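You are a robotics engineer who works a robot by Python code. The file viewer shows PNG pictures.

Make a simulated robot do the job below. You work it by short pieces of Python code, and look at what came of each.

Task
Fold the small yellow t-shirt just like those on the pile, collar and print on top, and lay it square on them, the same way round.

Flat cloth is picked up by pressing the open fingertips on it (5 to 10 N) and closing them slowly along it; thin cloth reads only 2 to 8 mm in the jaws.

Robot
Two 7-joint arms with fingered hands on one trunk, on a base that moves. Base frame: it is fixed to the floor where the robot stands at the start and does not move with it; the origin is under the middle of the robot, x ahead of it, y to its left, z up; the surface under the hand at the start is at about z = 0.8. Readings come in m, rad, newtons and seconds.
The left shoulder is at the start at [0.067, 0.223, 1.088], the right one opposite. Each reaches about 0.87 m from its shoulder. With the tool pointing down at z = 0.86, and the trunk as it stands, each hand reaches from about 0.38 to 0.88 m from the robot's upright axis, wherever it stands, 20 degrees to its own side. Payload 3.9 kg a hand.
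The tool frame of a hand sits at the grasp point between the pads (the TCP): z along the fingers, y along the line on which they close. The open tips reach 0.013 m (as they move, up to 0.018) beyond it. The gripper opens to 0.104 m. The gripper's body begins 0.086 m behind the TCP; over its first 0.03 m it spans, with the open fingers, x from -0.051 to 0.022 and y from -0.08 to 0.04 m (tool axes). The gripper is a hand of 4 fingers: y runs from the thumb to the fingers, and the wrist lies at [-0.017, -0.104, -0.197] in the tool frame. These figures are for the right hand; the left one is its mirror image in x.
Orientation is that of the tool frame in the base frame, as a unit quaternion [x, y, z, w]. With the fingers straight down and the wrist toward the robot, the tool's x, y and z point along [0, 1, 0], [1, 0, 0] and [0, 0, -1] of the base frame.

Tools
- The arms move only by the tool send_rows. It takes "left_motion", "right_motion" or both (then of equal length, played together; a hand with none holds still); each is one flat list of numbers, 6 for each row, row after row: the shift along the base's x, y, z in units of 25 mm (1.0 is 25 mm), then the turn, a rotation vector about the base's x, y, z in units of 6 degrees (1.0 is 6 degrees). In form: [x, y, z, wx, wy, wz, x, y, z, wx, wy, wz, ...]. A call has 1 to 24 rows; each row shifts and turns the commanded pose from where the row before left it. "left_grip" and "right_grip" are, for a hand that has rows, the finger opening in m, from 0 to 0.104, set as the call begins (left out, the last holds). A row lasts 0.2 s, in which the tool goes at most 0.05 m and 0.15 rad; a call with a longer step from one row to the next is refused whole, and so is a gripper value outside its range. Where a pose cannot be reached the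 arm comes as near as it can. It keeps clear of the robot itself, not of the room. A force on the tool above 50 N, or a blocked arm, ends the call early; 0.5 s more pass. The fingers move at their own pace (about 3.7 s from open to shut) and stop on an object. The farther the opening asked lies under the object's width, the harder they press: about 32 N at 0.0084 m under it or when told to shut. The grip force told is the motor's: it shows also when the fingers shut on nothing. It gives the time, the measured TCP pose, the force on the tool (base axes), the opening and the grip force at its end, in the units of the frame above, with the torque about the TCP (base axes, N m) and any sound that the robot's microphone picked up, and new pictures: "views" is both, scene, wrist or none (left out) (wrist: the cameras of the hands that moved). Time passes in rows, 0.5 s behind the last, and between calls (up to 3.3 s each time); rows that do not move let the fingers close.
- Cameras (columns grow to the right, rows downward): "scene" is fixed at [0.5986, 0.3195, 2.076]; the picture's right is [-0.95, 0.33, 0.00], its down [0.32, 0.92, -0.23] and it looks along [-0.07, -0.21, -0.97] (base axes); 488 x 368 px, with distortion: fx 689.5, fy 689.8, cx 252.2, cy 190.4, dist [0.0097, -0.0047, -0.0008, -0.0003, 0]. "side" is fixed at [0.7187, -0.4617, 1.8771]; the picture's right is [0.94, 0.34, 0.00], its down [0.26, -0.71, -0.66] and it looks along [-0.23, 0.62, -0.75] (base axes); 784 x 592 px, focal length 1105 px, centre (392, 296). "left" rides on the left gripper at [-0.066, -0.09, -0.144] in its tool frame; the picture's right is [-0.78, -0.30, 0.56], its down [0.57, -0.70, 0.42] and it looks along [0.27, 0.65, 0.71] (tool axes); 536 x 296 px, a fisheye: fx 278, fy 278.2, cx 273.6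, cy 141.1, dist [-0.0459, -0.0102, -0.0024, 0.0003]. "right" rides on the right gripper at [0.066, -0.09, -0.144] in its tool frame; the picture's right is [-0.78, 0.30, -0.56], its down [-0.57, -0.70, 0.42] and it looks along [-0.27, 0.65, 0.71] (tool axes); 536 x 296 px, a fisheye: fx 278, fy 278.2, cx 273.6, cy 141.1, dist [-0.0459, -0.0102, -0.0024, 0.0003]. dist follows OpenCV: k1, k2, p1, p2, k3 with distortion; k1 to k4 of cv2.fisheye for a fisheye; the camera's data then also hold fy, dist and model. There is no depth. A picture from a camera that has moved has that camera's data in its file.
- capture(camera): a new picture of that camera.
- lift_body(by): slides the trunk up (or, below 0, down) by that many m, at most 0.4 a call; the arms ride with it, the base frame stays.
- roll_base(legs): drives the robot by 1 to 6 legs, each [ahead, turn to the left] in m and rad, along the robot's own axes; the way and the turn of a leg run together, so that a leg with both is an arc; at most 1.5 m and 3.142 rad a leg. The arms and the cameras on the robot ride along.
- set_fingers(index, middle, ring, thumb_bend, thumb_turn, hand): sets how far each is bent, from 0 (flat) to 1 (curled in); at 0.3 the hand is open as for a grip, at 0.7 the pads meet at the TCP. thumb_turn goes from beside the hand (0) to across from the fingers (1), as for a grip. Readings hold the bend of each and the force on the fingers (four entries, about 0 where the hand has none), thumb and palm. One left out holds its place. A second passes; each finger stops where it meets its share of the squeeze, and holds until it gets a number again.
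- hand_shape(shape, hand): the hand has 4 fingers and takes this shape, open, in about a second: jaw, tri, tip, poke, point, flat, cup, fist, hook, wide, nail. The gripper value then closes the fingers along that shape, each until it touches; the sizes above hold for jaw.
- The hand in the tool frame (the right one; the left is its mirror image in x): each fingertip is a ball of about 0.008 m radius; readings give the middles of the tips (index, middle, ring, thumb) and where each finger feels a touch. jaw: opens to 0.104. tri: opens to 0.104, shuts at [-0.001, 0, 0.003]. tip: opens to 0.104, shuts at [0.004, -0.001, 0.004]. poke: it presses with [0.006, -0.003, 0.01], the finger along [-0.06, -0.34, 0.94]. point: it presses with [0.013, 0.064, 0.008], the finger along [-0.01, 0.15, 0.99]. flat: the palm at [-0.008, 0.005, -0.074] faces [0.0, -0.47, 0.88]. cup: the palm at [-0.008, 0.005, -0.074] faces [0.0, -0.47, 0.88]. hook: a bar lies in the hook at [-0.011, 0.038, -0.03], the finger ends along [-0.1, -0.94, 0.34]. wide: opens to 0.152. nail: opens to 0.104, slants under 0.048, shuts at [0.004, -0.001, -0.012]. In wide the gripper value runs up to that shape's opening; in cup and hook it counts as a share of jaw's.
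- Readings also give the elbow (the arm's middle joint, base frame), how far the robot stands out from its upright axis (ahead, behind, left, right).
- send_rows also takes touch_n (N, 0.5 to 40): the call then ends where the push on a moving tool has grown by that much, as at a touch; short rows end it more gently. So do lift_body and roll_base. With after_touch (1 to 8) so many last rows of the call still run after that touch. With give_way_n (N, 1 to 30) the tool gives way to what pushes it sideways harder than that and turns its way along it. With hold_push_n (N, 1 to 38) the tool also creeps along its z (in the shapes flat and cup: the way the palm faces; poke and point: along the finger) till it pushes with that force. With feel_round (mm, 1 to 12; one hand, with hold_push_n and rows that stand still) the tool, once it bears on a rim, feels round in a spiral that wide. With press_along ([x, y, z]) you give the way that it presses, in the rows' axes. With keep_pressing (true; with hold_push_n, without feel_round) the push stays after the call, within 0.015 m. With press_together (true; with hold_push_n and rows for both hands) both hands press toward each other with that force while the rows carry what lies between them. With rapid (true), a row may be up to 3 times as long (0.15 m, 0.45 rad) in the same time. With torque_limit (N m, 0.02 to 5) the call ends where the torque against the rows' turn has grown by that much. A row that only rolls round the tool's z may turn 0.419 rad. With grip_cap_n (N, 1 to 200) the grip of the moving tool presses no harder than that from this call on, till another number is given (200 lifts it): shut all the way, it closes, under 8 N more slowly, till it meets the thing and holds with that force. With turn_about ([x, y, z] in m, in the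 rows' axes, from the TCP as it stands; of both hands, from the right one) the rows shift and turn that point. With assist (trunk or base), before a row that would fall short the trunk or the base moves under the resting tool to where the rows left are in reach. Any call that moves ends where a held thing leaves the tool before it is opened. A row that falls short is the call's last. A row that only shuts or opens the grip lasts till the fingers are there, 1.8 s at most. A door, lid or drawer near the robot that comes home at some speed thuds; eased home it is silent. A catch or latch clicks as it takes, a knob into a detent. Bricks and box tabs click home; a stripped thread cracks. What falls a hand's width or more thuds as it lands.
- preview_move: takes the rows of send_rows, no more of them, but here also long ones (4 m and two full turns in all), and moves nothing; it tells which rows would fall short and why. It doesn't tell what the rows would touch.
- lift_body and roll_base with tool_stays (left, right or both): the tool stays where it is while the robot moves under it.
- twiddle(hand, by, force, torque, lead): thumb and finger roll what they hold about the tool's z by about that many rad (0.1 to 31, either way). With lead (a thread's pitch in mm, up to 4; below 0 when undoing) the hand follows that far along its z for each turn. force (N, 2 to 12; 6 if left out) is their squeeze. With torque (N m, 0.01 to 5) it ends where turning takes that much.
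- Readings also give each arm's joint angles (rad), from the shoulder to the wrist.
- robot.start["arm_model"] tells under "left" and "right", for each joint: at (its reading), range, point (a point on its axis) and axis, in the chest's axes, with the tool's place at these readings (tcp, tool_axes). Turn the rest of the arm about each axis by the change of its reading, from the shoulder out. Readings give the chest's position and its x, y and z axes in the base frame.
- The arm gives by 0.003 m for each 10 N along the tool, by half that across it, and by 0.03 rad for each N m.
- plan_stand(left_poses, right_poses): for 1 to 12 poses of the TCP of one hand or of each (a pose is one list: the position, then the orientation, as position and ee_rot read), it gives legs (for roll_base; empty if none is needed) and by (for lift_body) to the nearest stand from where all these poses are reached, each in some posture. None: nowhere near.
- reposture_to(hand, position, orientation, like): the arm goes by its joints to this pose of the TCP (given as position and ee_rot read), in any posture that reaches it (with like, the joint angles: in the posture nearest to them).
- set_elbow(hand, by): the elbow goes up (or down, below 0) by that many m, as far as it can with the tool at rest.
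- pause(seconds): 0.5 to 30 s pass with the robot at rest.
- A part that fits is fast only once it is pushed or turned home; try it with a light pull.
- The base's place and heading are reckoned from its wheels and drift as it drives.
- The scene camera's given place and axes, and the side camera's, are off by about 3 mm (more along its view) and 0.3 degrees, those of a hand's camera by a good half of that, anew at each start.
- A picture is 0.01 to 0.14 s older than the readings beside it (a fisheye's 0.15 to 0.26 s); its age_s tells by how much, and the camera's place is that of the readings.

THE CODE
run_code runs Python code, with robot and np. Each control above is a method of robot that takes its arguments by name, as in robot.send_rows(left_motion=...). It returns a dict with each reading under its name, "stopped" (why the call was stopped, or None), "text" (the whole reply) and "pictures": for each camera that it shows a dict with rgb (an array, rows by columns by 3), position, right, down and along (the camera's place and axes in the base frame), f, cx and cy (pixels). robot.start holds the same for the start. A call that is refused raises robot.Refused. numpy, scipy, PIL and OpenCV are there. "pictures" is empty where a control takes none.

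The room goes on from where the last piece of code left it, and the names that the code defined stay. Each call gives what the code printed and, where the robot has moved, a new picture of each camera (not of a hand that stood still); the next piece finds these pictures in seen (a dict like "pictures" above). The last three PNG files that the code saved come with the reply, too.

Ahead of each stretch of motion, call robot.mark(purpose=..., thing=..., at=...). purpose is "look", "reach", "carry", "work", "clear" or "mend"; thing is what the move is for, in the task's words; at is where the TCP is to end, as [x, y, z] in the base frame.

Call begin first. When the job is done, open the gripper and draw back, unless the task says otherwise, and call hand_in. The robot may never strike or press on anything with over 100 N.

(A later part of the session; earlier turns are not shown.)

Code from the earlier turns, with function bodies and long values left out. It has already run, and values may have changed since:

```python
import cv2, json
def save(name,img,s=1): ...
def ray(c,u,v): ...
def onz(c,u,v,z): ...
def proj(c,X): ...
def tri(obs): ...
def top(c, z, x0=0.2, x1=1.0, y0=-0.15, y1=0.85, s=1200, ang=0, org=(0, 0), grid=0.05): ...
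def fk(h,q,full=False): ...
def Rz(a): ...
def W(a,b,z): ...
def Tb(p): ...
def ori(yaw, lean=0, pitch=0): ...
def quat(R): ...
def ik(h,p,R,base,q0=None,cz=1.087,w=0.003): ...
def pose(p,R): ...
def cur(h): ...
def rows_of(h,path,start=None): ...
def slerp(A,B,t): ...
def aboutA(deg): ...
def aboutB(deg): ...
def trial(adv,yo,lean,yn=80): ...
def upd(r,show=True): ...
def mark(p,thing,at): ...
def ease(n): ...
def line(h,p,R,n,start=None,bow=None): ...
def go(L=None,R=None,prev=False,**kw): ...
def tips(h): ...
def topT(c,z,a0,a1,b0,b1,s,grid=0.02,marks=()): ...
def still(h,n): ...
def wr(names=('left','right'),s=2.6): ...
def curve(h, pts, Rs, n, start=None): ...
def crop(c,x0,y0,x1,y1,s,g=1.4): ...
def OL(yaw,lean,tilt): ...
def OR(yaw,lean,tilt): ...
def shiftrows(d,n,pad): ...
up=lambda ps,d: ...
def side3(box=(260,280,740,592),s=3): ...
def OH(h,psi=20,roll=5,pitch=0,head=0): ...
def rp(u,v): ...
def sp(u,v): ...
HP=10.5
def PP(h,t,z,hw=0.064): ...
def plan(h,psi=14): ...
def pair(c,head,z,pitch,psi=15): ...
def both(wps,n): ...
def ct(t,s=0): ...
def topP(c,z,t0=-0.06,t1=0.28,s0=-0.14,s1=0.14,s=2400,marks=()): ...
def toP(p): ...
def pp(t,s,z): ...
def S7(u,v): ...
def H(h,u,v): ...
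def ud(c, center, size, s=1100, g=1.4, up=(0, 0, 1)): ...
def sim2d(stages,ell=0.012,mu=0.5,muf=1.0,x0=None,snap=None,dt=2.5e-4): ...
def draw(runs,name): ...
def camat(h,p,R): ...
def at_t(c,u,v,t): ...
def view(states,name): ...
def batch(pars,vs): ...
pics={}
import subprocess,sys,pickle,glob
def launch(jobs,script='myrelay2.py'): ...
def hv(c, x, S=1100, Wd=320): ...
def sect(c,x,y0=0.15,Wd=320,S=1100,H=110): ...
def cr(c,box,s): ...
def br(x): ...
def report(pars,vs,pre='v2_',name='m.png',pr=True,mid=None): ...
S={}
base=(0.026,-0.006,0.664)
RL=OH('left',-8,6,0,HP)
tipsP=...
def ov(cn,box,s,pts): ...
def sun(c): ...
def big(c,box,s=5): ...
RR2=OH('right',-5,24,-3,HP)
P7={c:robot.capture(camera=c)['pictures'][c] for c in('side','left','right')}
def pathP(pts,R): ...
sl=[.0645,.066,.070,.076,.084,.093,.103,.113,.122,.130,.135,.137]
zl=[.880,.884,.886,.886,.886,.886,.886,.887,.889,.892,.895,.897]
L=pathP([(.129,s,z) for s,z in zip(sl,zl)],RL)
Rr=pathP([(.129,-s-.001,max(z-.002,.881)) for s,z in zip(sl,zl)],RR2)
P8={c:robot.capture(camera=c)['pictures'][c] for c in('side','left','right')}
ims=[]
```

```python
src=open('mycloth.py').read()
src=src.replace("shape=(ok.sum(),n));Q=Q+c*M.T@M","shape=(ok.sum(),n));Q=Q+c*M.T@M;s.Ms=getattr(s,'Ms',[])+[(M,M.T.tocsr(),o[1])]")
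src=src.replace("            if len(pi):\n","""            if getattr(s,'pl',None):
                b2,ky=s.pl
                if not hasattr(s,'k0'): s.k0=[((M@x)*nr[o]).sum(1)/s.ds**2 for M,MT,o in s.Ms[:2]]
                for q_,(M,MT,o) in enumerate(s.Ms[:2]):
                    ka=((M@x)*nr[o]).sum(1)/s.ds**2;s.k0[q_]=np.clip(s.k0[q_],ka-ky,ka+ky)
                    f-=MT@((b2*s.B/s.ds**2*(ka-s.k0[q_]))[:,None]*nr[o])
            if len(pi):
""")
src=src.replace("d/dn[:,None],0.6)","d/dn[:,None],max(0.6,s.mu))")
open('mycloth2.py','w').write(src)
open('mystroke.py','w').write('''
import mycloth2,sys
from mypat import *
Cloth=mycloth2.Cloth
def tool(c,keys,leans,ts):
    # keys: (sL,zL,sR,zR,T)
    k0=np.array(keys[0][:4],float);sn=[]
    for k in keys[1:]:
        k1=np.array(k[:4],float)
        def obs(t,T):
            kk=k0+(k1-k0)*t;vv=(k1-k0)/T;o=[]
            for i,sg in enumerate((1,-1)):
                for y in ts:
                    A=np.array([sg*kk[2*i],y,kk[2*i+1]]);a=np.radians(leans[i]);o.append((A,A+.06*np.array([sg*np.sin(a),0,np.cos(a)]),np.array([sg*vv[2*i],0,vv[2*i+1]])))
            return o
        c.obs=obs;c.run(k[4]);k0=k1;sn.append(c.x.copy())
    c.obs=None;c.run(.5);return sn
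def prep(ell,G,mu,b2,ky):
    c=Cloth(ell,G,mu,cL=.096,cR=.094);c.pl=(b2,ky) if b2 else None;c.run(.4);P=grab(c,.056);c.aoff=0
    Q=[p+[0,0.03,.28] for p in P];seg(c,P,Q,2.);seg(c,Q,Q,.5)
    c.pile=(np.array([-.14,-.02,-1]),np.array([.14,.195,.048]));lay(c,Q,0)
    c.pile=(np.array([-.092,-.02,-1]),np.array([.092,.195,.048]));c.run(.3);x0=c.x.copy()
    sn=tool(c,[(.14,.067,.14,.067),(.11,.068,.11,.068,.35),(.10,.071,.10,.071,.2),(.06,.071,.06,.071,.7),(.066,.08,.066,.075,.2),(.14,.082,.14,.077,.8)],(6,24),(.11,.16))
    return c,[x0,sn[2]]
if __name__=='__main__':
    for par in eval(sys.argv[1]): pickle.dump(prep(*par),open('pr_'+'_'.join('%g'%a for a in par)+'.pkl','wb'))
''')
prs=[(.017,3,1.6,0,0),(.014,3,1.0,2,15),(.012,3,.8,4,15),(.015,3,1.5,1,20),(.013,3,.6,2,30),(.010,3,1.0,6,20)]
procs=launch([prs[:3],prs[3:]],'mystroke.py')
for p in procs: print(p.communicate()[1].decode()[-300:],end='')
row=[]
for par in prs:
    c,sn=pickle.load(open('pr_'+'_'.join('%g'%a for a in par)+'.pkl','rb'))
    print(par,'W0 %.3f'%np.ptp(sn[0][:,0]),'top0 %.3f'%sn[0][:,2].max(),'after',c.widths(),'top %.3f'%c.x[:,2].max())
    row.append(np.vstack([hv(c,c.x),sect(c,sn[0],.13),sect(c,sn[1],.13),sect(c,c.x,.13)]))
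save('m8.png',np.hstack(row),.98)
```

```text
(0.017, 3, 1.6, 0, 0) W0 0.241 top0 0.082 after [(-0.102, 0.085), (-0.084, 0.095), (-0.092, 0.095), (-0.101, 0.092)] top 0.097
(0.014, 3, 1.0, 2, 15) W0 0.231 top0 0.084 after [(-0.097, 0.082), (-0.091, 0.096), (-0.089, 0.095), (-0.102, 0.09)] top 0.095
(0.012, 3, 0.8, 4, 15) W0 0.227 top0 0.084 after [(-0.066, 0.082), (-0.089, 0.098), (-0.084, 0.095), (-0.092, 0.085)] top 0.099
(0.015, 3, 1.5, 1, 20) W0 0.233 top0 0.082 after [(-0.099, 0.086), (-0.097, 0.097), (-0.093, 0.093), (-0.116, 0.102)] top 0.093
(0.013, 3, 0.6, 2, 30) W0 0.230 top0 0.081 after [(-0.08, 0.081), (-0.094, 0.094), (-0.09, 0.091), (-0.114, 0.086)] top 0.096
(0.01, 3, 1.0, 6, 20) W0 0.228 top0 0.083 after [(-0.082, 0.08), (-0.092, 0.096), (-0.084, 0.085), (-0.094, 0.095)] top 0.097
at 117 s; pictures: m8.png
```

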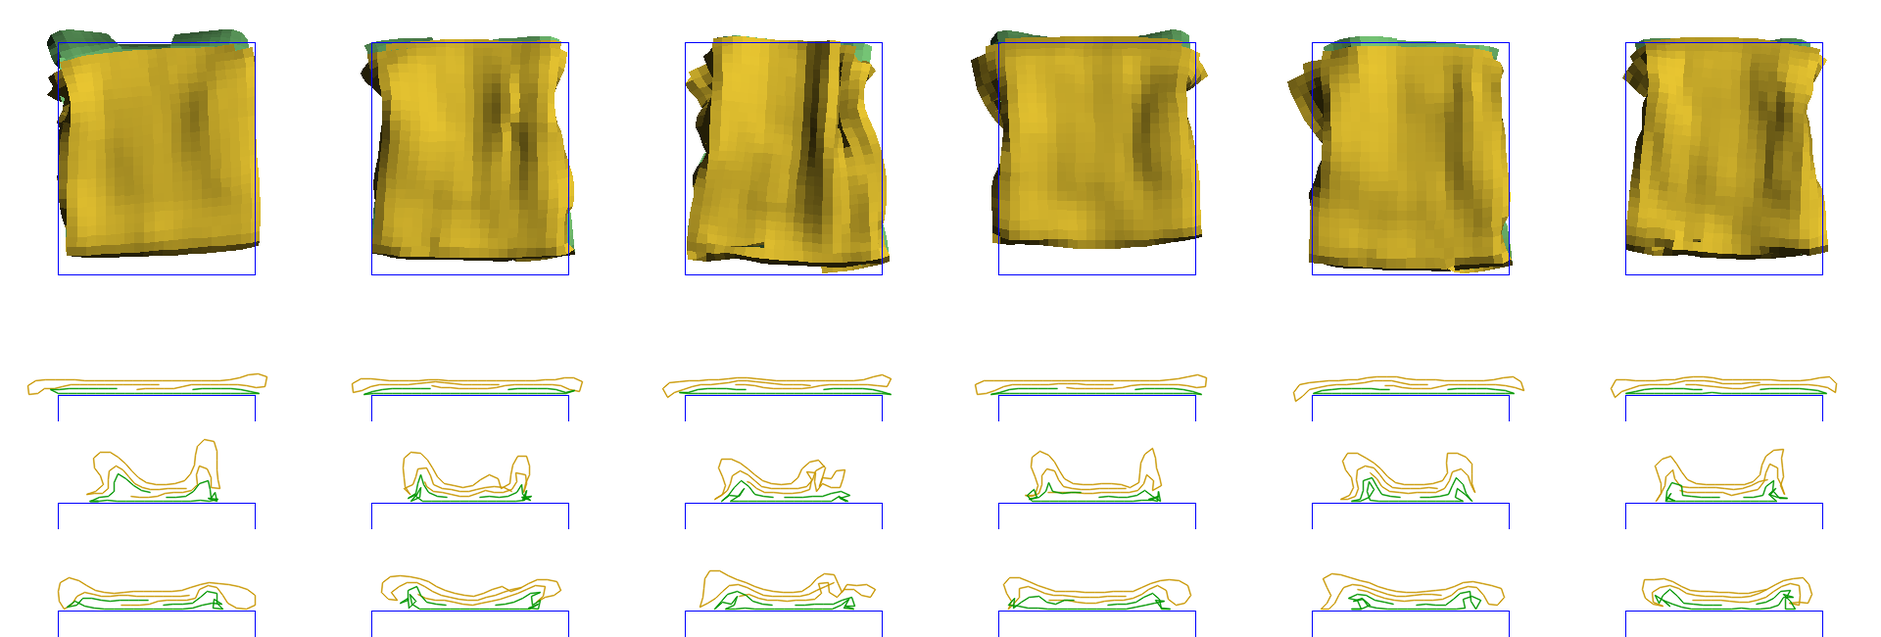

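```python
P8={c:robot.capture(camera=c)['pictures'][c] for c in('side','left','right')}
l_,r_,s_=P8['left'],P8['right'],P8['side']
LM={'Lneck':[(l_,399.5,62.3),(r_,137.3,79.7)],'Rneck':[(l_,443.3,24.6),(r_,184,77.7)],'backridge':[(l_,432,42.7),(r_,147.3,79.6)],
 'frontridge':[(l_,468.8,74.1),(r_,118.6,108.8)],'Rshcrest':[(l_,472,17.6),(r_,197.3,87.6)],'suntop':[(l_,500.8,165.8),(r_,60,175.3)],'sunbottom':[(l_,493,242.5),(r_,44,225.6)],
 'boatLtip':[(l_,466,290.5),(r_,9,217.5)],'Lcollarseam':[(l_,391,76),(r_,117,83)],'cuff':[(l_,336,146),(r_,53,96)]}
for k,o in LM.items():
    X,e=tri(o);print(k,toP(X).round(4),e,'side px',proj(s_,X).round(1))
print({h:toP(np.array(P8[h]['position'])).round(3) for h in('left','right')})
# silhouette rays cut with planes t=const
def cut(c,px,t):
    o=toP(np.array(c['position']));D=[]
    for u,v in px:
        oo,d=ray(c,u,v);D.append(toP(oo+d)-o)
    return o,np.array(D)
def silz(c,px,t,z):
    pts=np.array([toP(onz(c,u,v,z)) for u,v in px]);i=np.argsort(pts[:,0]);return np.interp(t,pts[i,0],pts[i,1])
R4=lambda p:[((x-944)/4-.4,y/4-.4) for x,y in p];L4=lambda p:[(300+x/4-.4,y/4-.4) for x,y in p]
sil={'Rridge_fromR':(r_,R4([(1682,312),(1580,385),(1470,480),(1440,560),(1340,700),(1270,860)])),
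 'Rridge_fromL':(l_,L4([(700,75),(780,140),(860,200),(943,275)])),
 'Redge_fromR':(r_,R4([(1735,352),(1783,500),(1745,650),(1700,790),(1665,880),(1650,1020)])),
 'Lridge_fromR':(r_,R4([(1328,303),(1160,385),(1110,470),(1030,580),(950,700)])),
 'Ledge_fromL':(l_,L4([(265,450),(320,545),(375,650),(405,770),(385,860),(360,950)])),
 'Mridge_fromL':(l_,L4([(677,298),(720,390),(790,500),(860,660),(920,850)])),
 'Mridge_fromR':(r_,R4([(1410,335),(1345,450),(1260,570),(1190,690),(1110,860)]))}
ims=[]
for t in(.10,.135,.17):
    im=np.full((420,620,3),255,np.uint8);f=lambda s,z:(int(310-s*2600),int(400-(z-.85)*2600))
    for s in np.arange(-.1,.101,.02): cv2.line(im,f(s,.85),f(s,1.0),(225,225,225),1);cv2.putText(im,'%.2f'%s,(f(s,.85)[0]-15,415),0,.35,(0,0,0),1)
    for z in np.arange(.86,.97,.01): cv2.line(im,f(-.12,z),f(.12,z),(225,225,225),1);cv2.putText(im,'%.2f'%z,(0,f(0,z)[1]),0,.35,(0,0,0),1)
    for k,(c,px) in sil.items():
        col={'R':(220,0,0),'L':(0,0,220),'M':(0,150,0)}[k[0]]
        cv2.polylines(im,[np.array([f(silz(c,px,t,z),z) for z in np.arange(.865,.935,.005)])],False,col,1,cv2.LINE_AA)
    cv2.putText(im,'t=%.3f'%t,(270,20),0,.6,(0,0,0),1);ims.append(im)
save('sl.png',np.hstack(ims))
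```

```text
Lneck [0.2062 0.0132 0.8787] [0.0016, 0.0016] side px [[488.6 171.2]]
Rneck [ 0.2081 -0.0395  0.8952] [0.0014, 0.0014] side px [[497.8 188.8]]
backridge [ 0.1898 -0.0129  0.9003] [0.0016, 0.0016] side px [[480.7 173.2]]
frontridge [ 0.1453 -0.0139  0.908 ] [0.0033, 0.0033] side px [[447.3 171.9]]
Rshcrest [ 0.1902 -0.0608  0.9065] [0.0012, 0.0012] side px [[487.6 194.8]]
suntop [0.0822 0.0043 0.9037] [0.0017, 0.0017] side px [[397.4 168.8]]
sunbottom [0.0456 0.0196 0.8766] [0.0002, 0.0002] side px [[368.7 178.4]]
boatLtip [0.0293 0.0486 0.8926] [0.0002, 0.0002] side px [[354.1 155.9]]
Lcollarseam [0.1924 0.0284 0.8828] [0.0012, 0.0012] side px [[476.7 162.1]]
cuff [0.1526 0.091  0.8867] [0.0004, 0.0004] side px [[440.7 131.9]]
{'left': array([0.046, 0.076, 1.047]), 'right': array([ 0.048, -0.128,  1.056])}
at 117 s; pictures: sl.png
```

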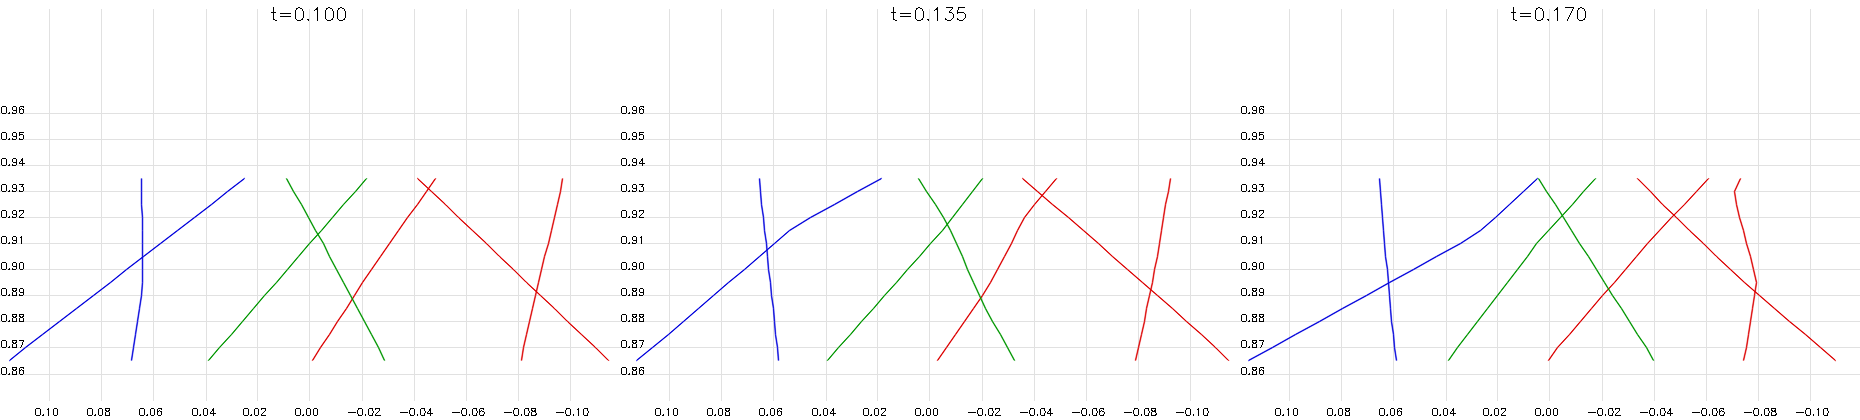

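```python
RL3=OH('left',-5,22,-2,HP);RR3=OH('right',-5,25,-3,HP)
OFF={'left':np.array([0,.003,.003]),'right':np.array([0,-.002,-.003])}   # true minus told, pile frame
def tcp_for(h,R,t,s,z):
    m=(np.array(S[h+'_fingertips'][0])+np.array(S[h+'_fingertips'][3]))/2
    q=np.array([t,s,z])-OFF[h];return tuple(Tb(W(*pp(*q))-R@m))
def mid(h): T=tipsP(h);return ((T[0]+T[3])/2+OFF[h]).round(4)
def plan():
    Q0=cur('left')[1];Rs=[slerp(Q0,RL3,.25),slerp(Q0,RL3,.8),RL3]
    L=curve('left',[tcp_for('left',R,*p) for R,p in zip(Rs,[(.135,.105,.926),(.143,.05,.928),(.145,.027,.906)])],Rs,12)
    Rr=curve('right',[tcp_for('right',RR3,*p) for p in[(.135,-.112,.93),(.143,-.06,.938),(.145,-.034,.92)]],[RR3]*3,12)
    return L,Rr
L,Rr=plan()
q=np.array(S['left_joint angles']);mx=0
for p,R in L+[(W(*tcp_for('left',RL3,.145,.09,.888)),RL3)]:
    q,e=ik('left',p,R,base,q0=q);_,_,pts=fk('left',q,True);b_=max(Tb(Rz(base[2])@x+np.array([base[0],base[1],1.087]))[1] for x in pts);print(round(b_,3),end=' ')
print('cams',toP(L[-1][0]+RL3@np.array([-.066,-.09,-.144])).round(3),toP(Rr[-1][0]+RR3@np.array([.066,-.09,-.144])).round(3))
pv=robot.preview_move(left_motion=rows_of('left',L),right_motion=rows_of('right',Rr))['text'];print(pv)
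if pv.startswith('every row is in reach'):
    mark('mend','yellow t-shirt: smooth the ridges left on its top',Rr[-1][0])
    upd(robot.set_fingers(middle=0.9,ring=0.9,hand='left'))
    L,Rr=plan();r=go(L,Rr)
    for h in('left','right'): print(h,mid(h),tipsP(h))
    P9={c:robot.capture(camera=c)['pictures'][c] for c in('side','left','right')}
    save('o1.png',np.hstack([big(P9['left'],(180,20,490,296),3),big(P9['right'],(50,20,360,296),3)]))
```

```text
0.583 0.582 0.579 0.572 0.565 0.553 0.544 0.539 0.534 0.532 0.532 0.532 0.594 cams [0.062 0.015 1.066] [ 0.064 -0.031  1.088]
every row is in reach
left fingertips at the last pose, as now bent (base frame): [[0.429, 0.612, 0.903], [0.42, 0.628, 0.895], [0.409, 0.645, 0.891], [0.382, 0.593, 0.902]]
right fingertips at the last pose, as now bent (base frame): [[0.451, 0.565, 0.924], [0.441, 0.519, 0.962], [0.445, 0.499, 0.962], [0.408, 0.539, 0.924]]
t 118.3 stopped: None
  left T [0.519  0.5746 0.8962] F [-0.3  0.2 -0.3] w 0.0362 gf 0.0 ff [0.0, 0.0, 0.0, 0.0, 0.0, 0.0] q [ 0.72  1.18 -0.54  1.6   1.18 -1.1   0.43]
  right T [0.5695 0.3052 0.8942] F [-0.6 -0.   0.2] w 0.0354 gf 0.1 ff [0.1, 0.0, 0.0, 0.0, 0.0, 0.1] q [ 1.05  0.43 -0.99  1.71  0.52 -1.44  1.72]
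t 121.3 stopped: None
  left T [0.5558 0.4729 0.9048] F [0.1 0.4 0.5] w 0.0363 gf 0.2 ff [0.0, 0.0, 0.1, 0.0, 0.0, 0.1] q [ 0.75  1.07 -0.52  1.64  1.31 -1.11  0.56]
  right T [0.5667 0.406  0.9245] F [-0.2 -0.1  0.4] w 0.0354 gf 0.0 ff [0.0, 0.0, 0.0, 0.1, 0.1, 0.0] q [ 1.29  0.16 -1.03  1.29  0.58 -1.36  1.74]
left [0.1459 0.0271 0.906 ] [[0.1714 0.0218 0.9033]
 [0.133  0.0525 0.9363]
 [0.1268 0.0705 0.9333]
 [0.1204 0.0264 0.9028]]
right [ 0.1451 -0.0344  0.9198] [[ 0.1699 -0.03    0.9235]
 [ 0.1415 -0.067   0.9618]
 [ 0.1351 -0.0875  0.9617]
 [ 0.1203 -0.0347  0.9222]]
at 121 s; pictures: scene, right, left, side, o1.png
```

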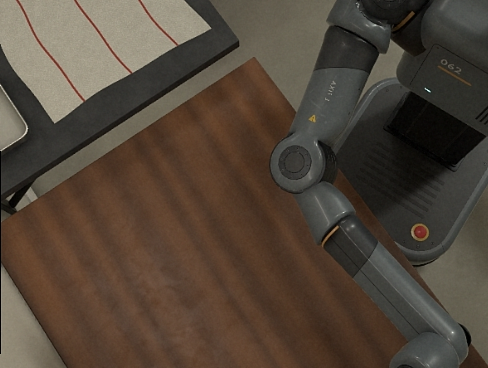

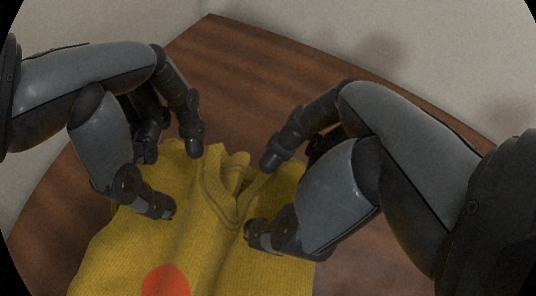

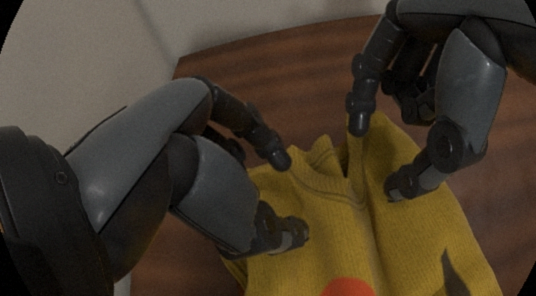

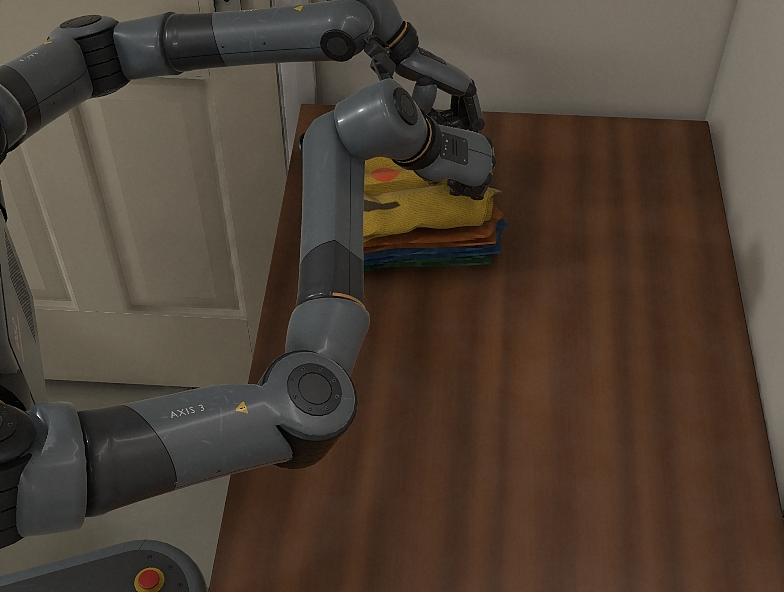

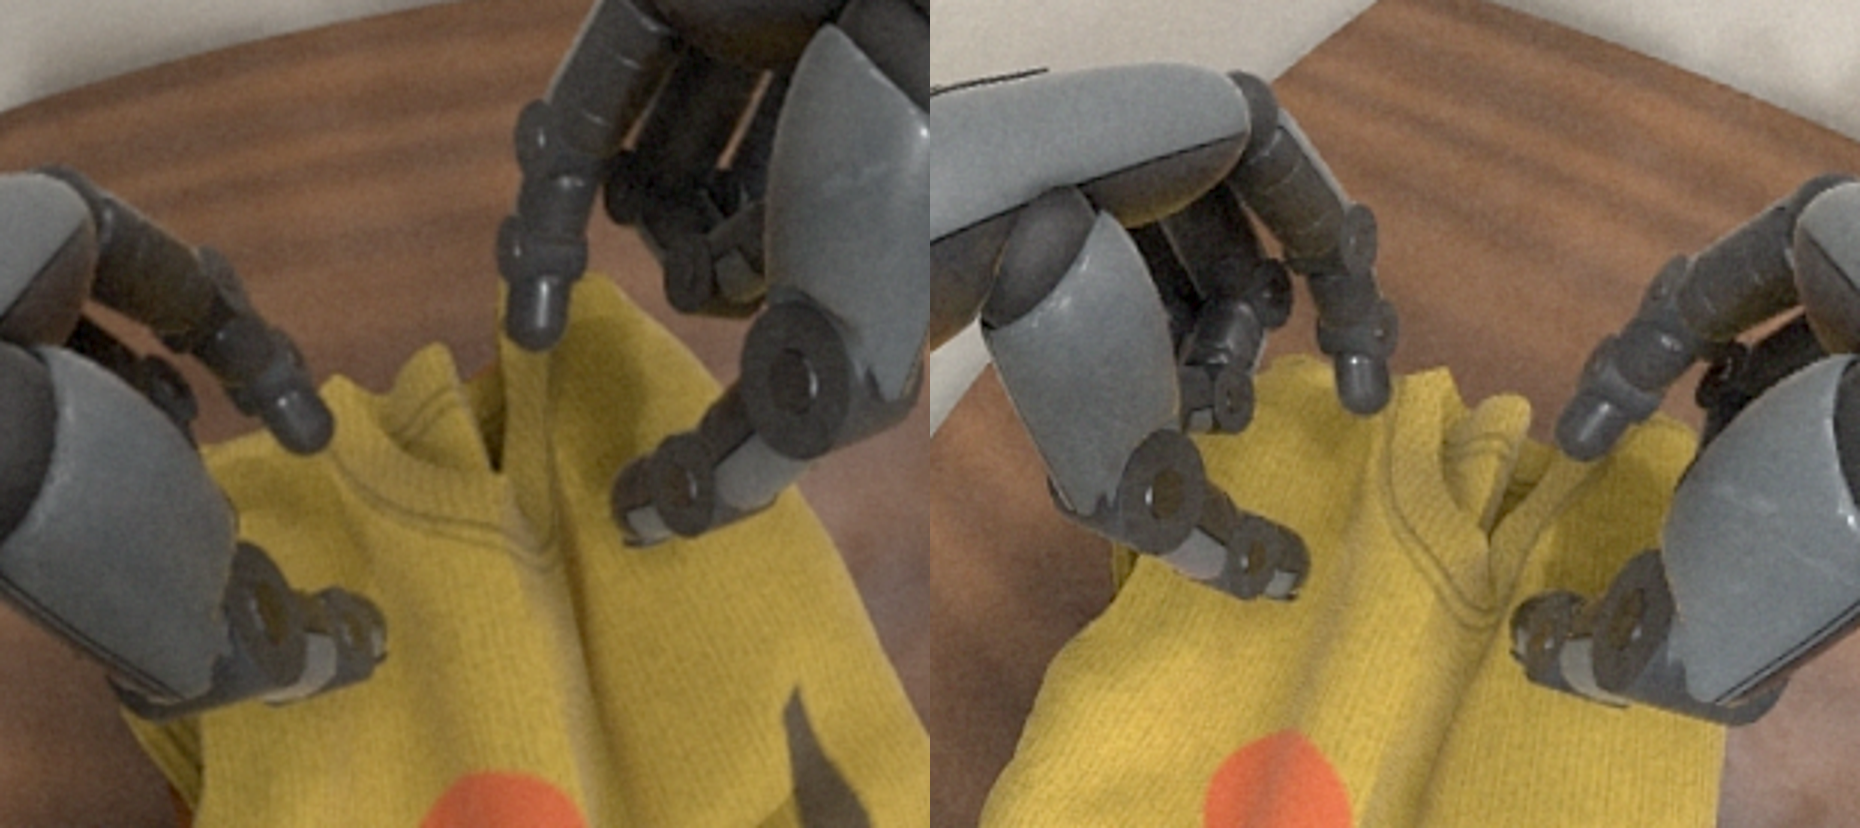

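```python
L=curve('left',[tcp_for('left',RL3,*p) for p in[(.145,.028,.892),(.145,.037,.887),(.145,.052,.8865),(.145,.067,.8865)]],[RL3]*4,12)
Rr=curve('right',[tcp_for('right',RR3,*p) for p in[(.145,-.036,.902),(.145,-.041,.892),(.145,-.050,.888),(.145,-.059,.887)]],[RR3]*4,12)
mark('mend','yellow t-shirt: smooth the ridges left on its top',Rr[-1][0])
r=go(L,Rr,touch_n=4)
for h in('left','right'): print(h,mid(h))
def look():
    D={c:robot.capture(camera=c)['pictures'][c] for c in('side','left','right')}
    save('o1.png',np.hstack([big(D['left'],(226,0,536,296),3),big(D['right'],(0,0,310,296),3)]));return D
P10=look()
```

```text
t 124.5 stopped: None
  left T [0.547  0.5114 0.8852] F [-0.  -0.5  0.9] w 0.0362 gf 0.0 ff [0.0, 0.1, 0.0, 0.1, 0.0, 0.1] q [ 0.72  1.07 -0.49  1.54  1.37 -1.08  0.42]
  right T [0.5708 0.3817 0.8924] F [-0.6  0.9  1. ] w 0.0358 gf 0.1 ff [0.0, 0.0, 0.1, 0.0, 0.1, 0.0] q [ 1.19  0.22 -1.04  1.39  0.52 -1.34  1.75]
left [0.1444 0.0661 0.8871]
right [ 0.1446 -0.0583  0.8882]
at 125 s; pictures: scene, right, left, side, o1.png
```

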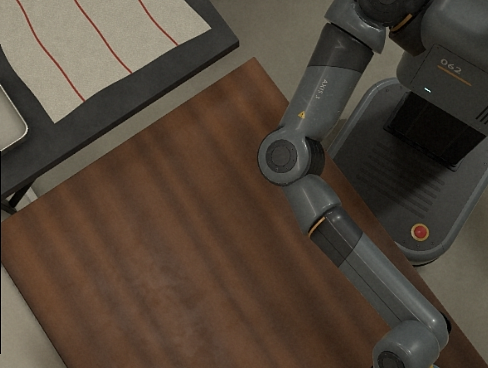

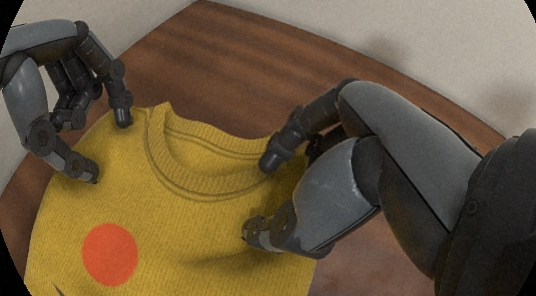

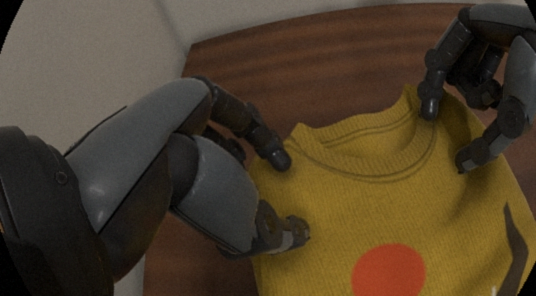

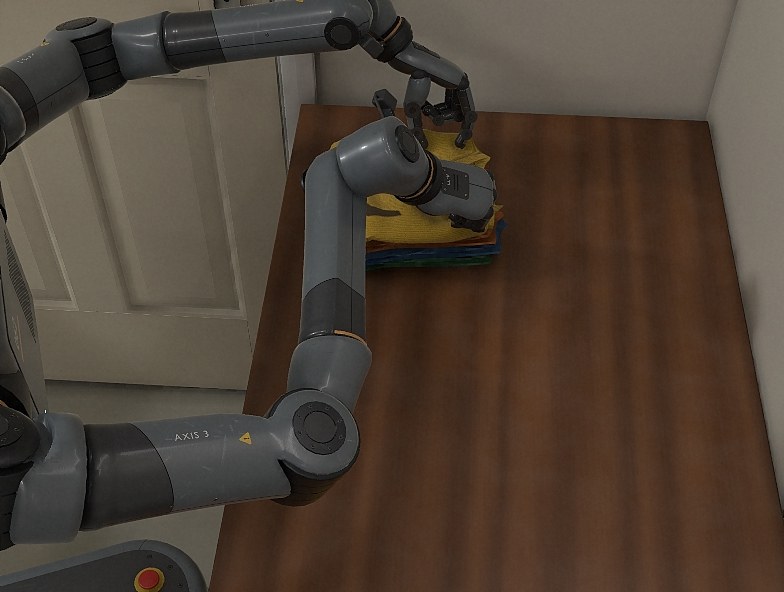

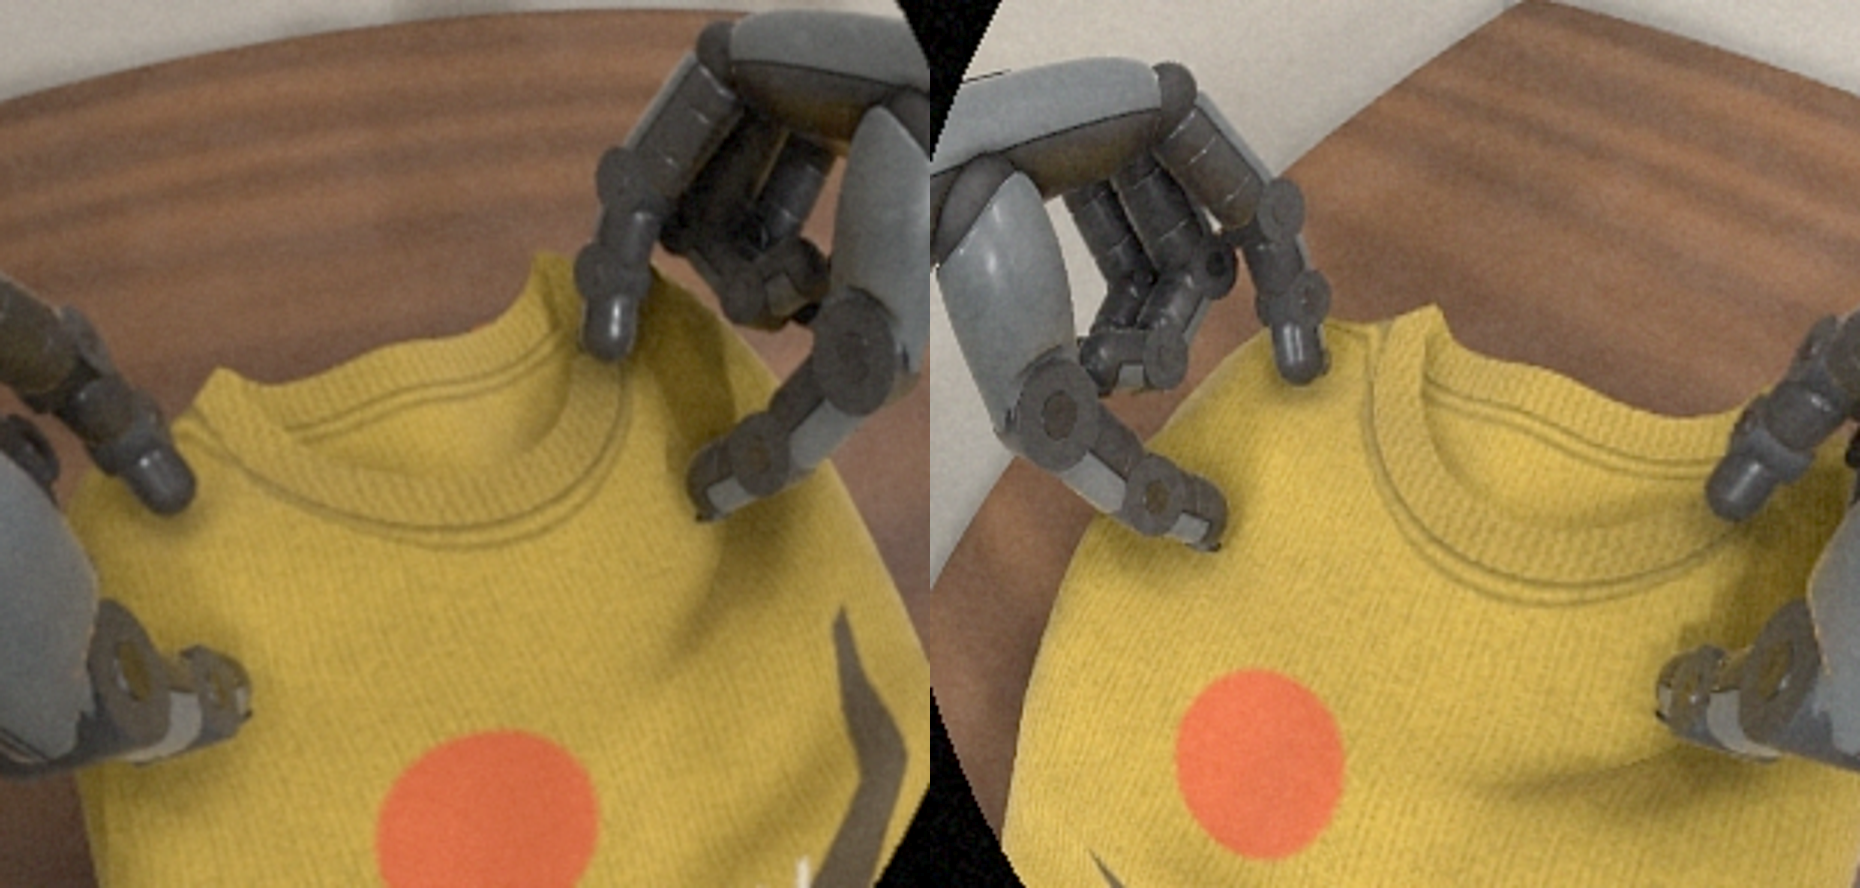

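```python
def tops(D,z=0.878,cs=('left','right','side'),name='tops.png'):
    ims=[];k_=1900
    for c in cs:
        im=np.ascontiguousarray(br(topP(D[c],z,s=k_)))
        cv2.rectangle(im,(int((0.14-0.091)*k_),int((0.28-0.215)*k_)),(int((0.14+0.091)*k_),int(0.28*k_)),(0,255,255),1);ims.append(im)
    save(name,np.hstack(ims))
tops(P10)
save('o2.png',np.hstack([big(P10['side'],(320,90,530,290),4),big(pics['side'],(320,90,530,290),4)]))
print({h:toP(np.array(P10[h]['position'])).round(3) for h in('left','right')})
```

```text
{'left': array([0.06 , 0.056, 1.046]), 'right': array([ 0.063, -0.055,  1.054])}
at 125 s; pictures: tops.png, o2.png
```

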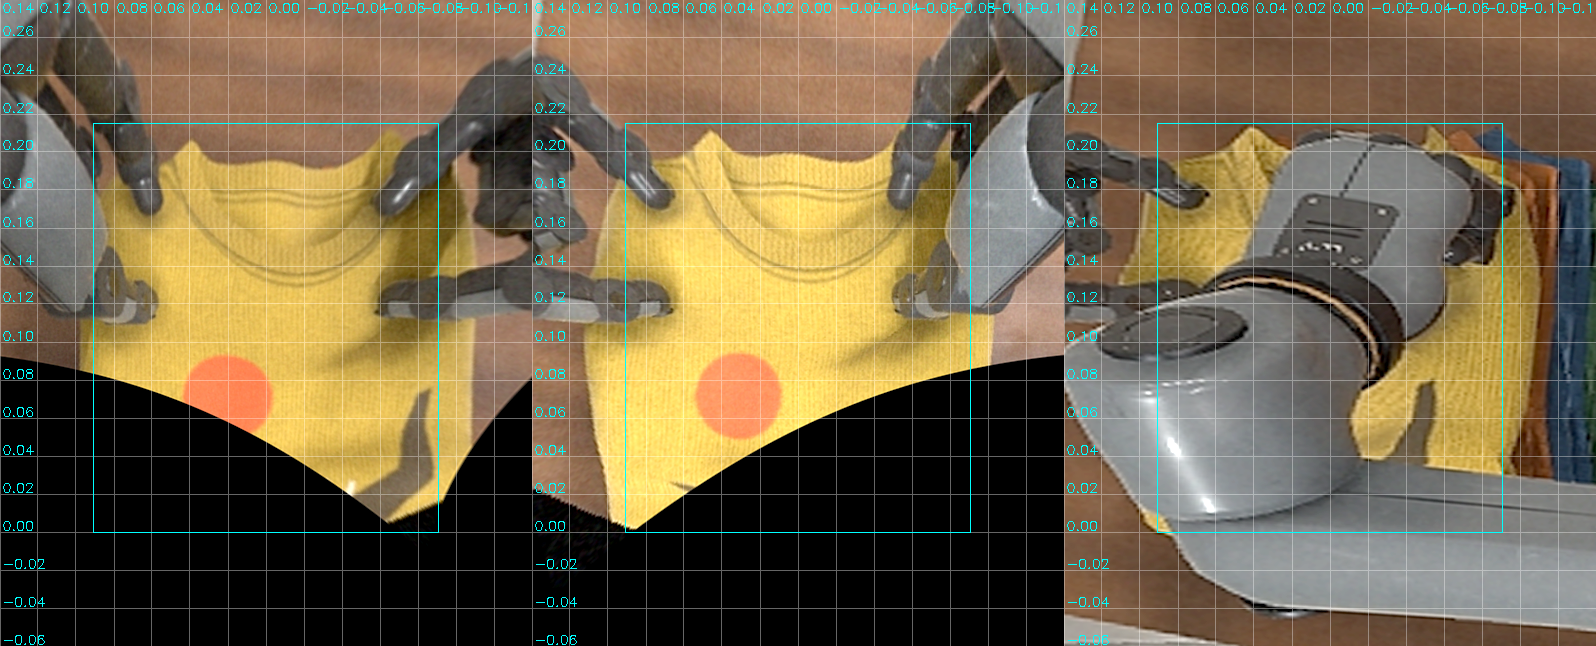

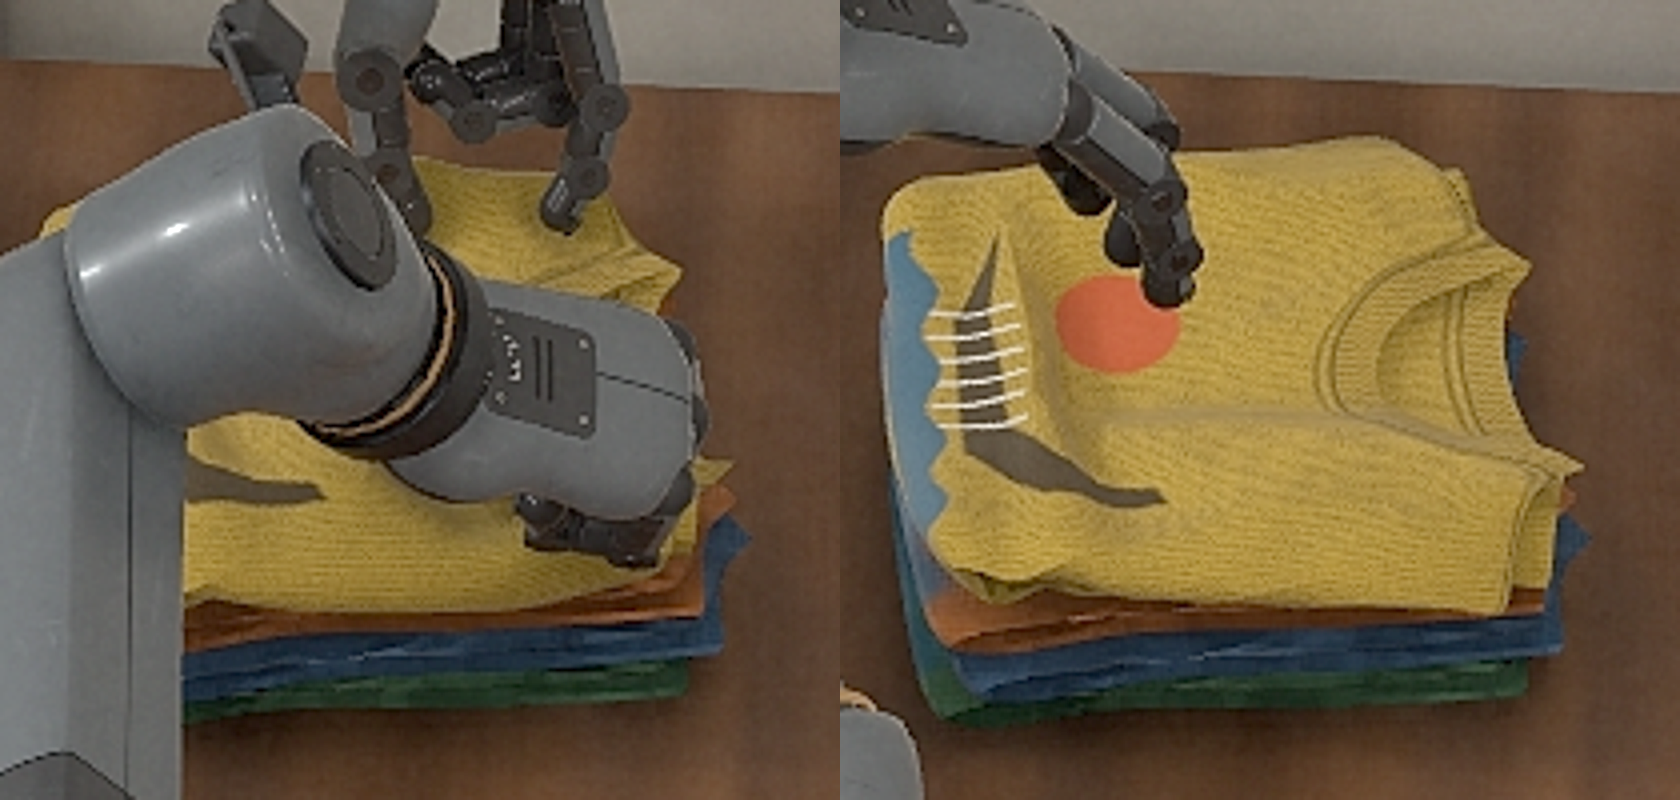

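```python
RLe=OH('left',8,4,0,HP);RRe=OH('right',8,6,0,HP)
endL=pp(.0,.105,1.03);endR=pp(.0,-.115,1.035)
mark('clear','yellow t-shirt',W(*endR))
up=lambda h:[(cur(h)[0]+np.array([0,0,dz]),cur(h)[1]) for dz in(.005,.016,.032)]
r=go(up('left'),up('right'))
L=curve('left',[pp(.10,.085,.98),endL],[slerp(RL3,RLe,.5),RLe],13)
Rr=curve('right',[pp(.10,-.085,.985),endR],[slerp(RR3,RRe,.5),RRe],13)
pv=robot.preview_move(left_motion=rows_of('left',L),right_motion=rows_of('right',Rr))['text'];print(pv)
if pv.startswith('every row is in reach'):
    r=go(L,Rr,left_grip=0.104,right_grip=0.104)
P11={c:robot.capture(camera=c)['pictures'][c] for c in('side','left','right')}
tops(P11)
save('o2.png',np.hstack([big(P11['side'],(320,90,530,290),4),big(robot.start['pictures']['side'],(320,90,530,290),4)]))
save('o1.png',np.hstack([big(P11['left'],(250,30,480,260),4),big(P11['right'],(70,30,300,260),4)]))
```

```text
t 125.7 stopped: stopped in row 3 (left hand): the held thing left the tool; the commanded pose is now the measured one
  left T [0.547  0.5116 0.9178] F [-0.1  0.2 -0.3] w 0.0362 gf 0.0 ff [0.0, 0.1, 0.0, 0.0, 0.1, 0.1] q [ 0.76  1.09 -0.47  1.55  1.4  -1.13  0.44]
  right T [0.5708 0.3819 0.9241] F [-0.7 -0.1 -0.1] w 0.0354 gf 0.1 ff [0.0, 0.0, 0.0, 0.1, 0.1, 0.0] q [ 1.24  0.23 -1.02  1.4   0.57 -1.38  1.74]
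every row is in reach
left fingertips at the last pose, as now bent (base frame): [[0.265, 0.608, 1.026], [0.223, 0.618, 1.066], [0.213, 0.634, 1.069], [0.215, 0.6, 1.026]]
right fingertips at the last pose, as now bent (base frame): [[0.351, 0.434, 1.032], [0.344, 0.398, 1.079], [0.352, 0.38, 1.085], [0.316, 0.398, 1.032]]
t 128.9 stopped: None
  left T [0.3981 0.5202 1.0298] F [-0.5 -0.1  0.1] w 0.0939 gf 0.0 ff [0.0, 0.1, 0.0, 0.1, 0.0, 0.0] q [ 0.36  1.6   0.01  1.98  1.7  -1.24  0.22]
  right T [0.4383 0.3034 1.0347] F [-0.1  0.2  0.1] w 0.0936 gf 0.1 ff [0.1, 0.0, 0.1, 0.1, 0.1, 0.0] q [ 1.51  0.4  -1.02  1.88  0.94 -1.84  1.69]
at 129 s; pictures: scene, right, left, side, tops.png, o2.png, o1.png
```

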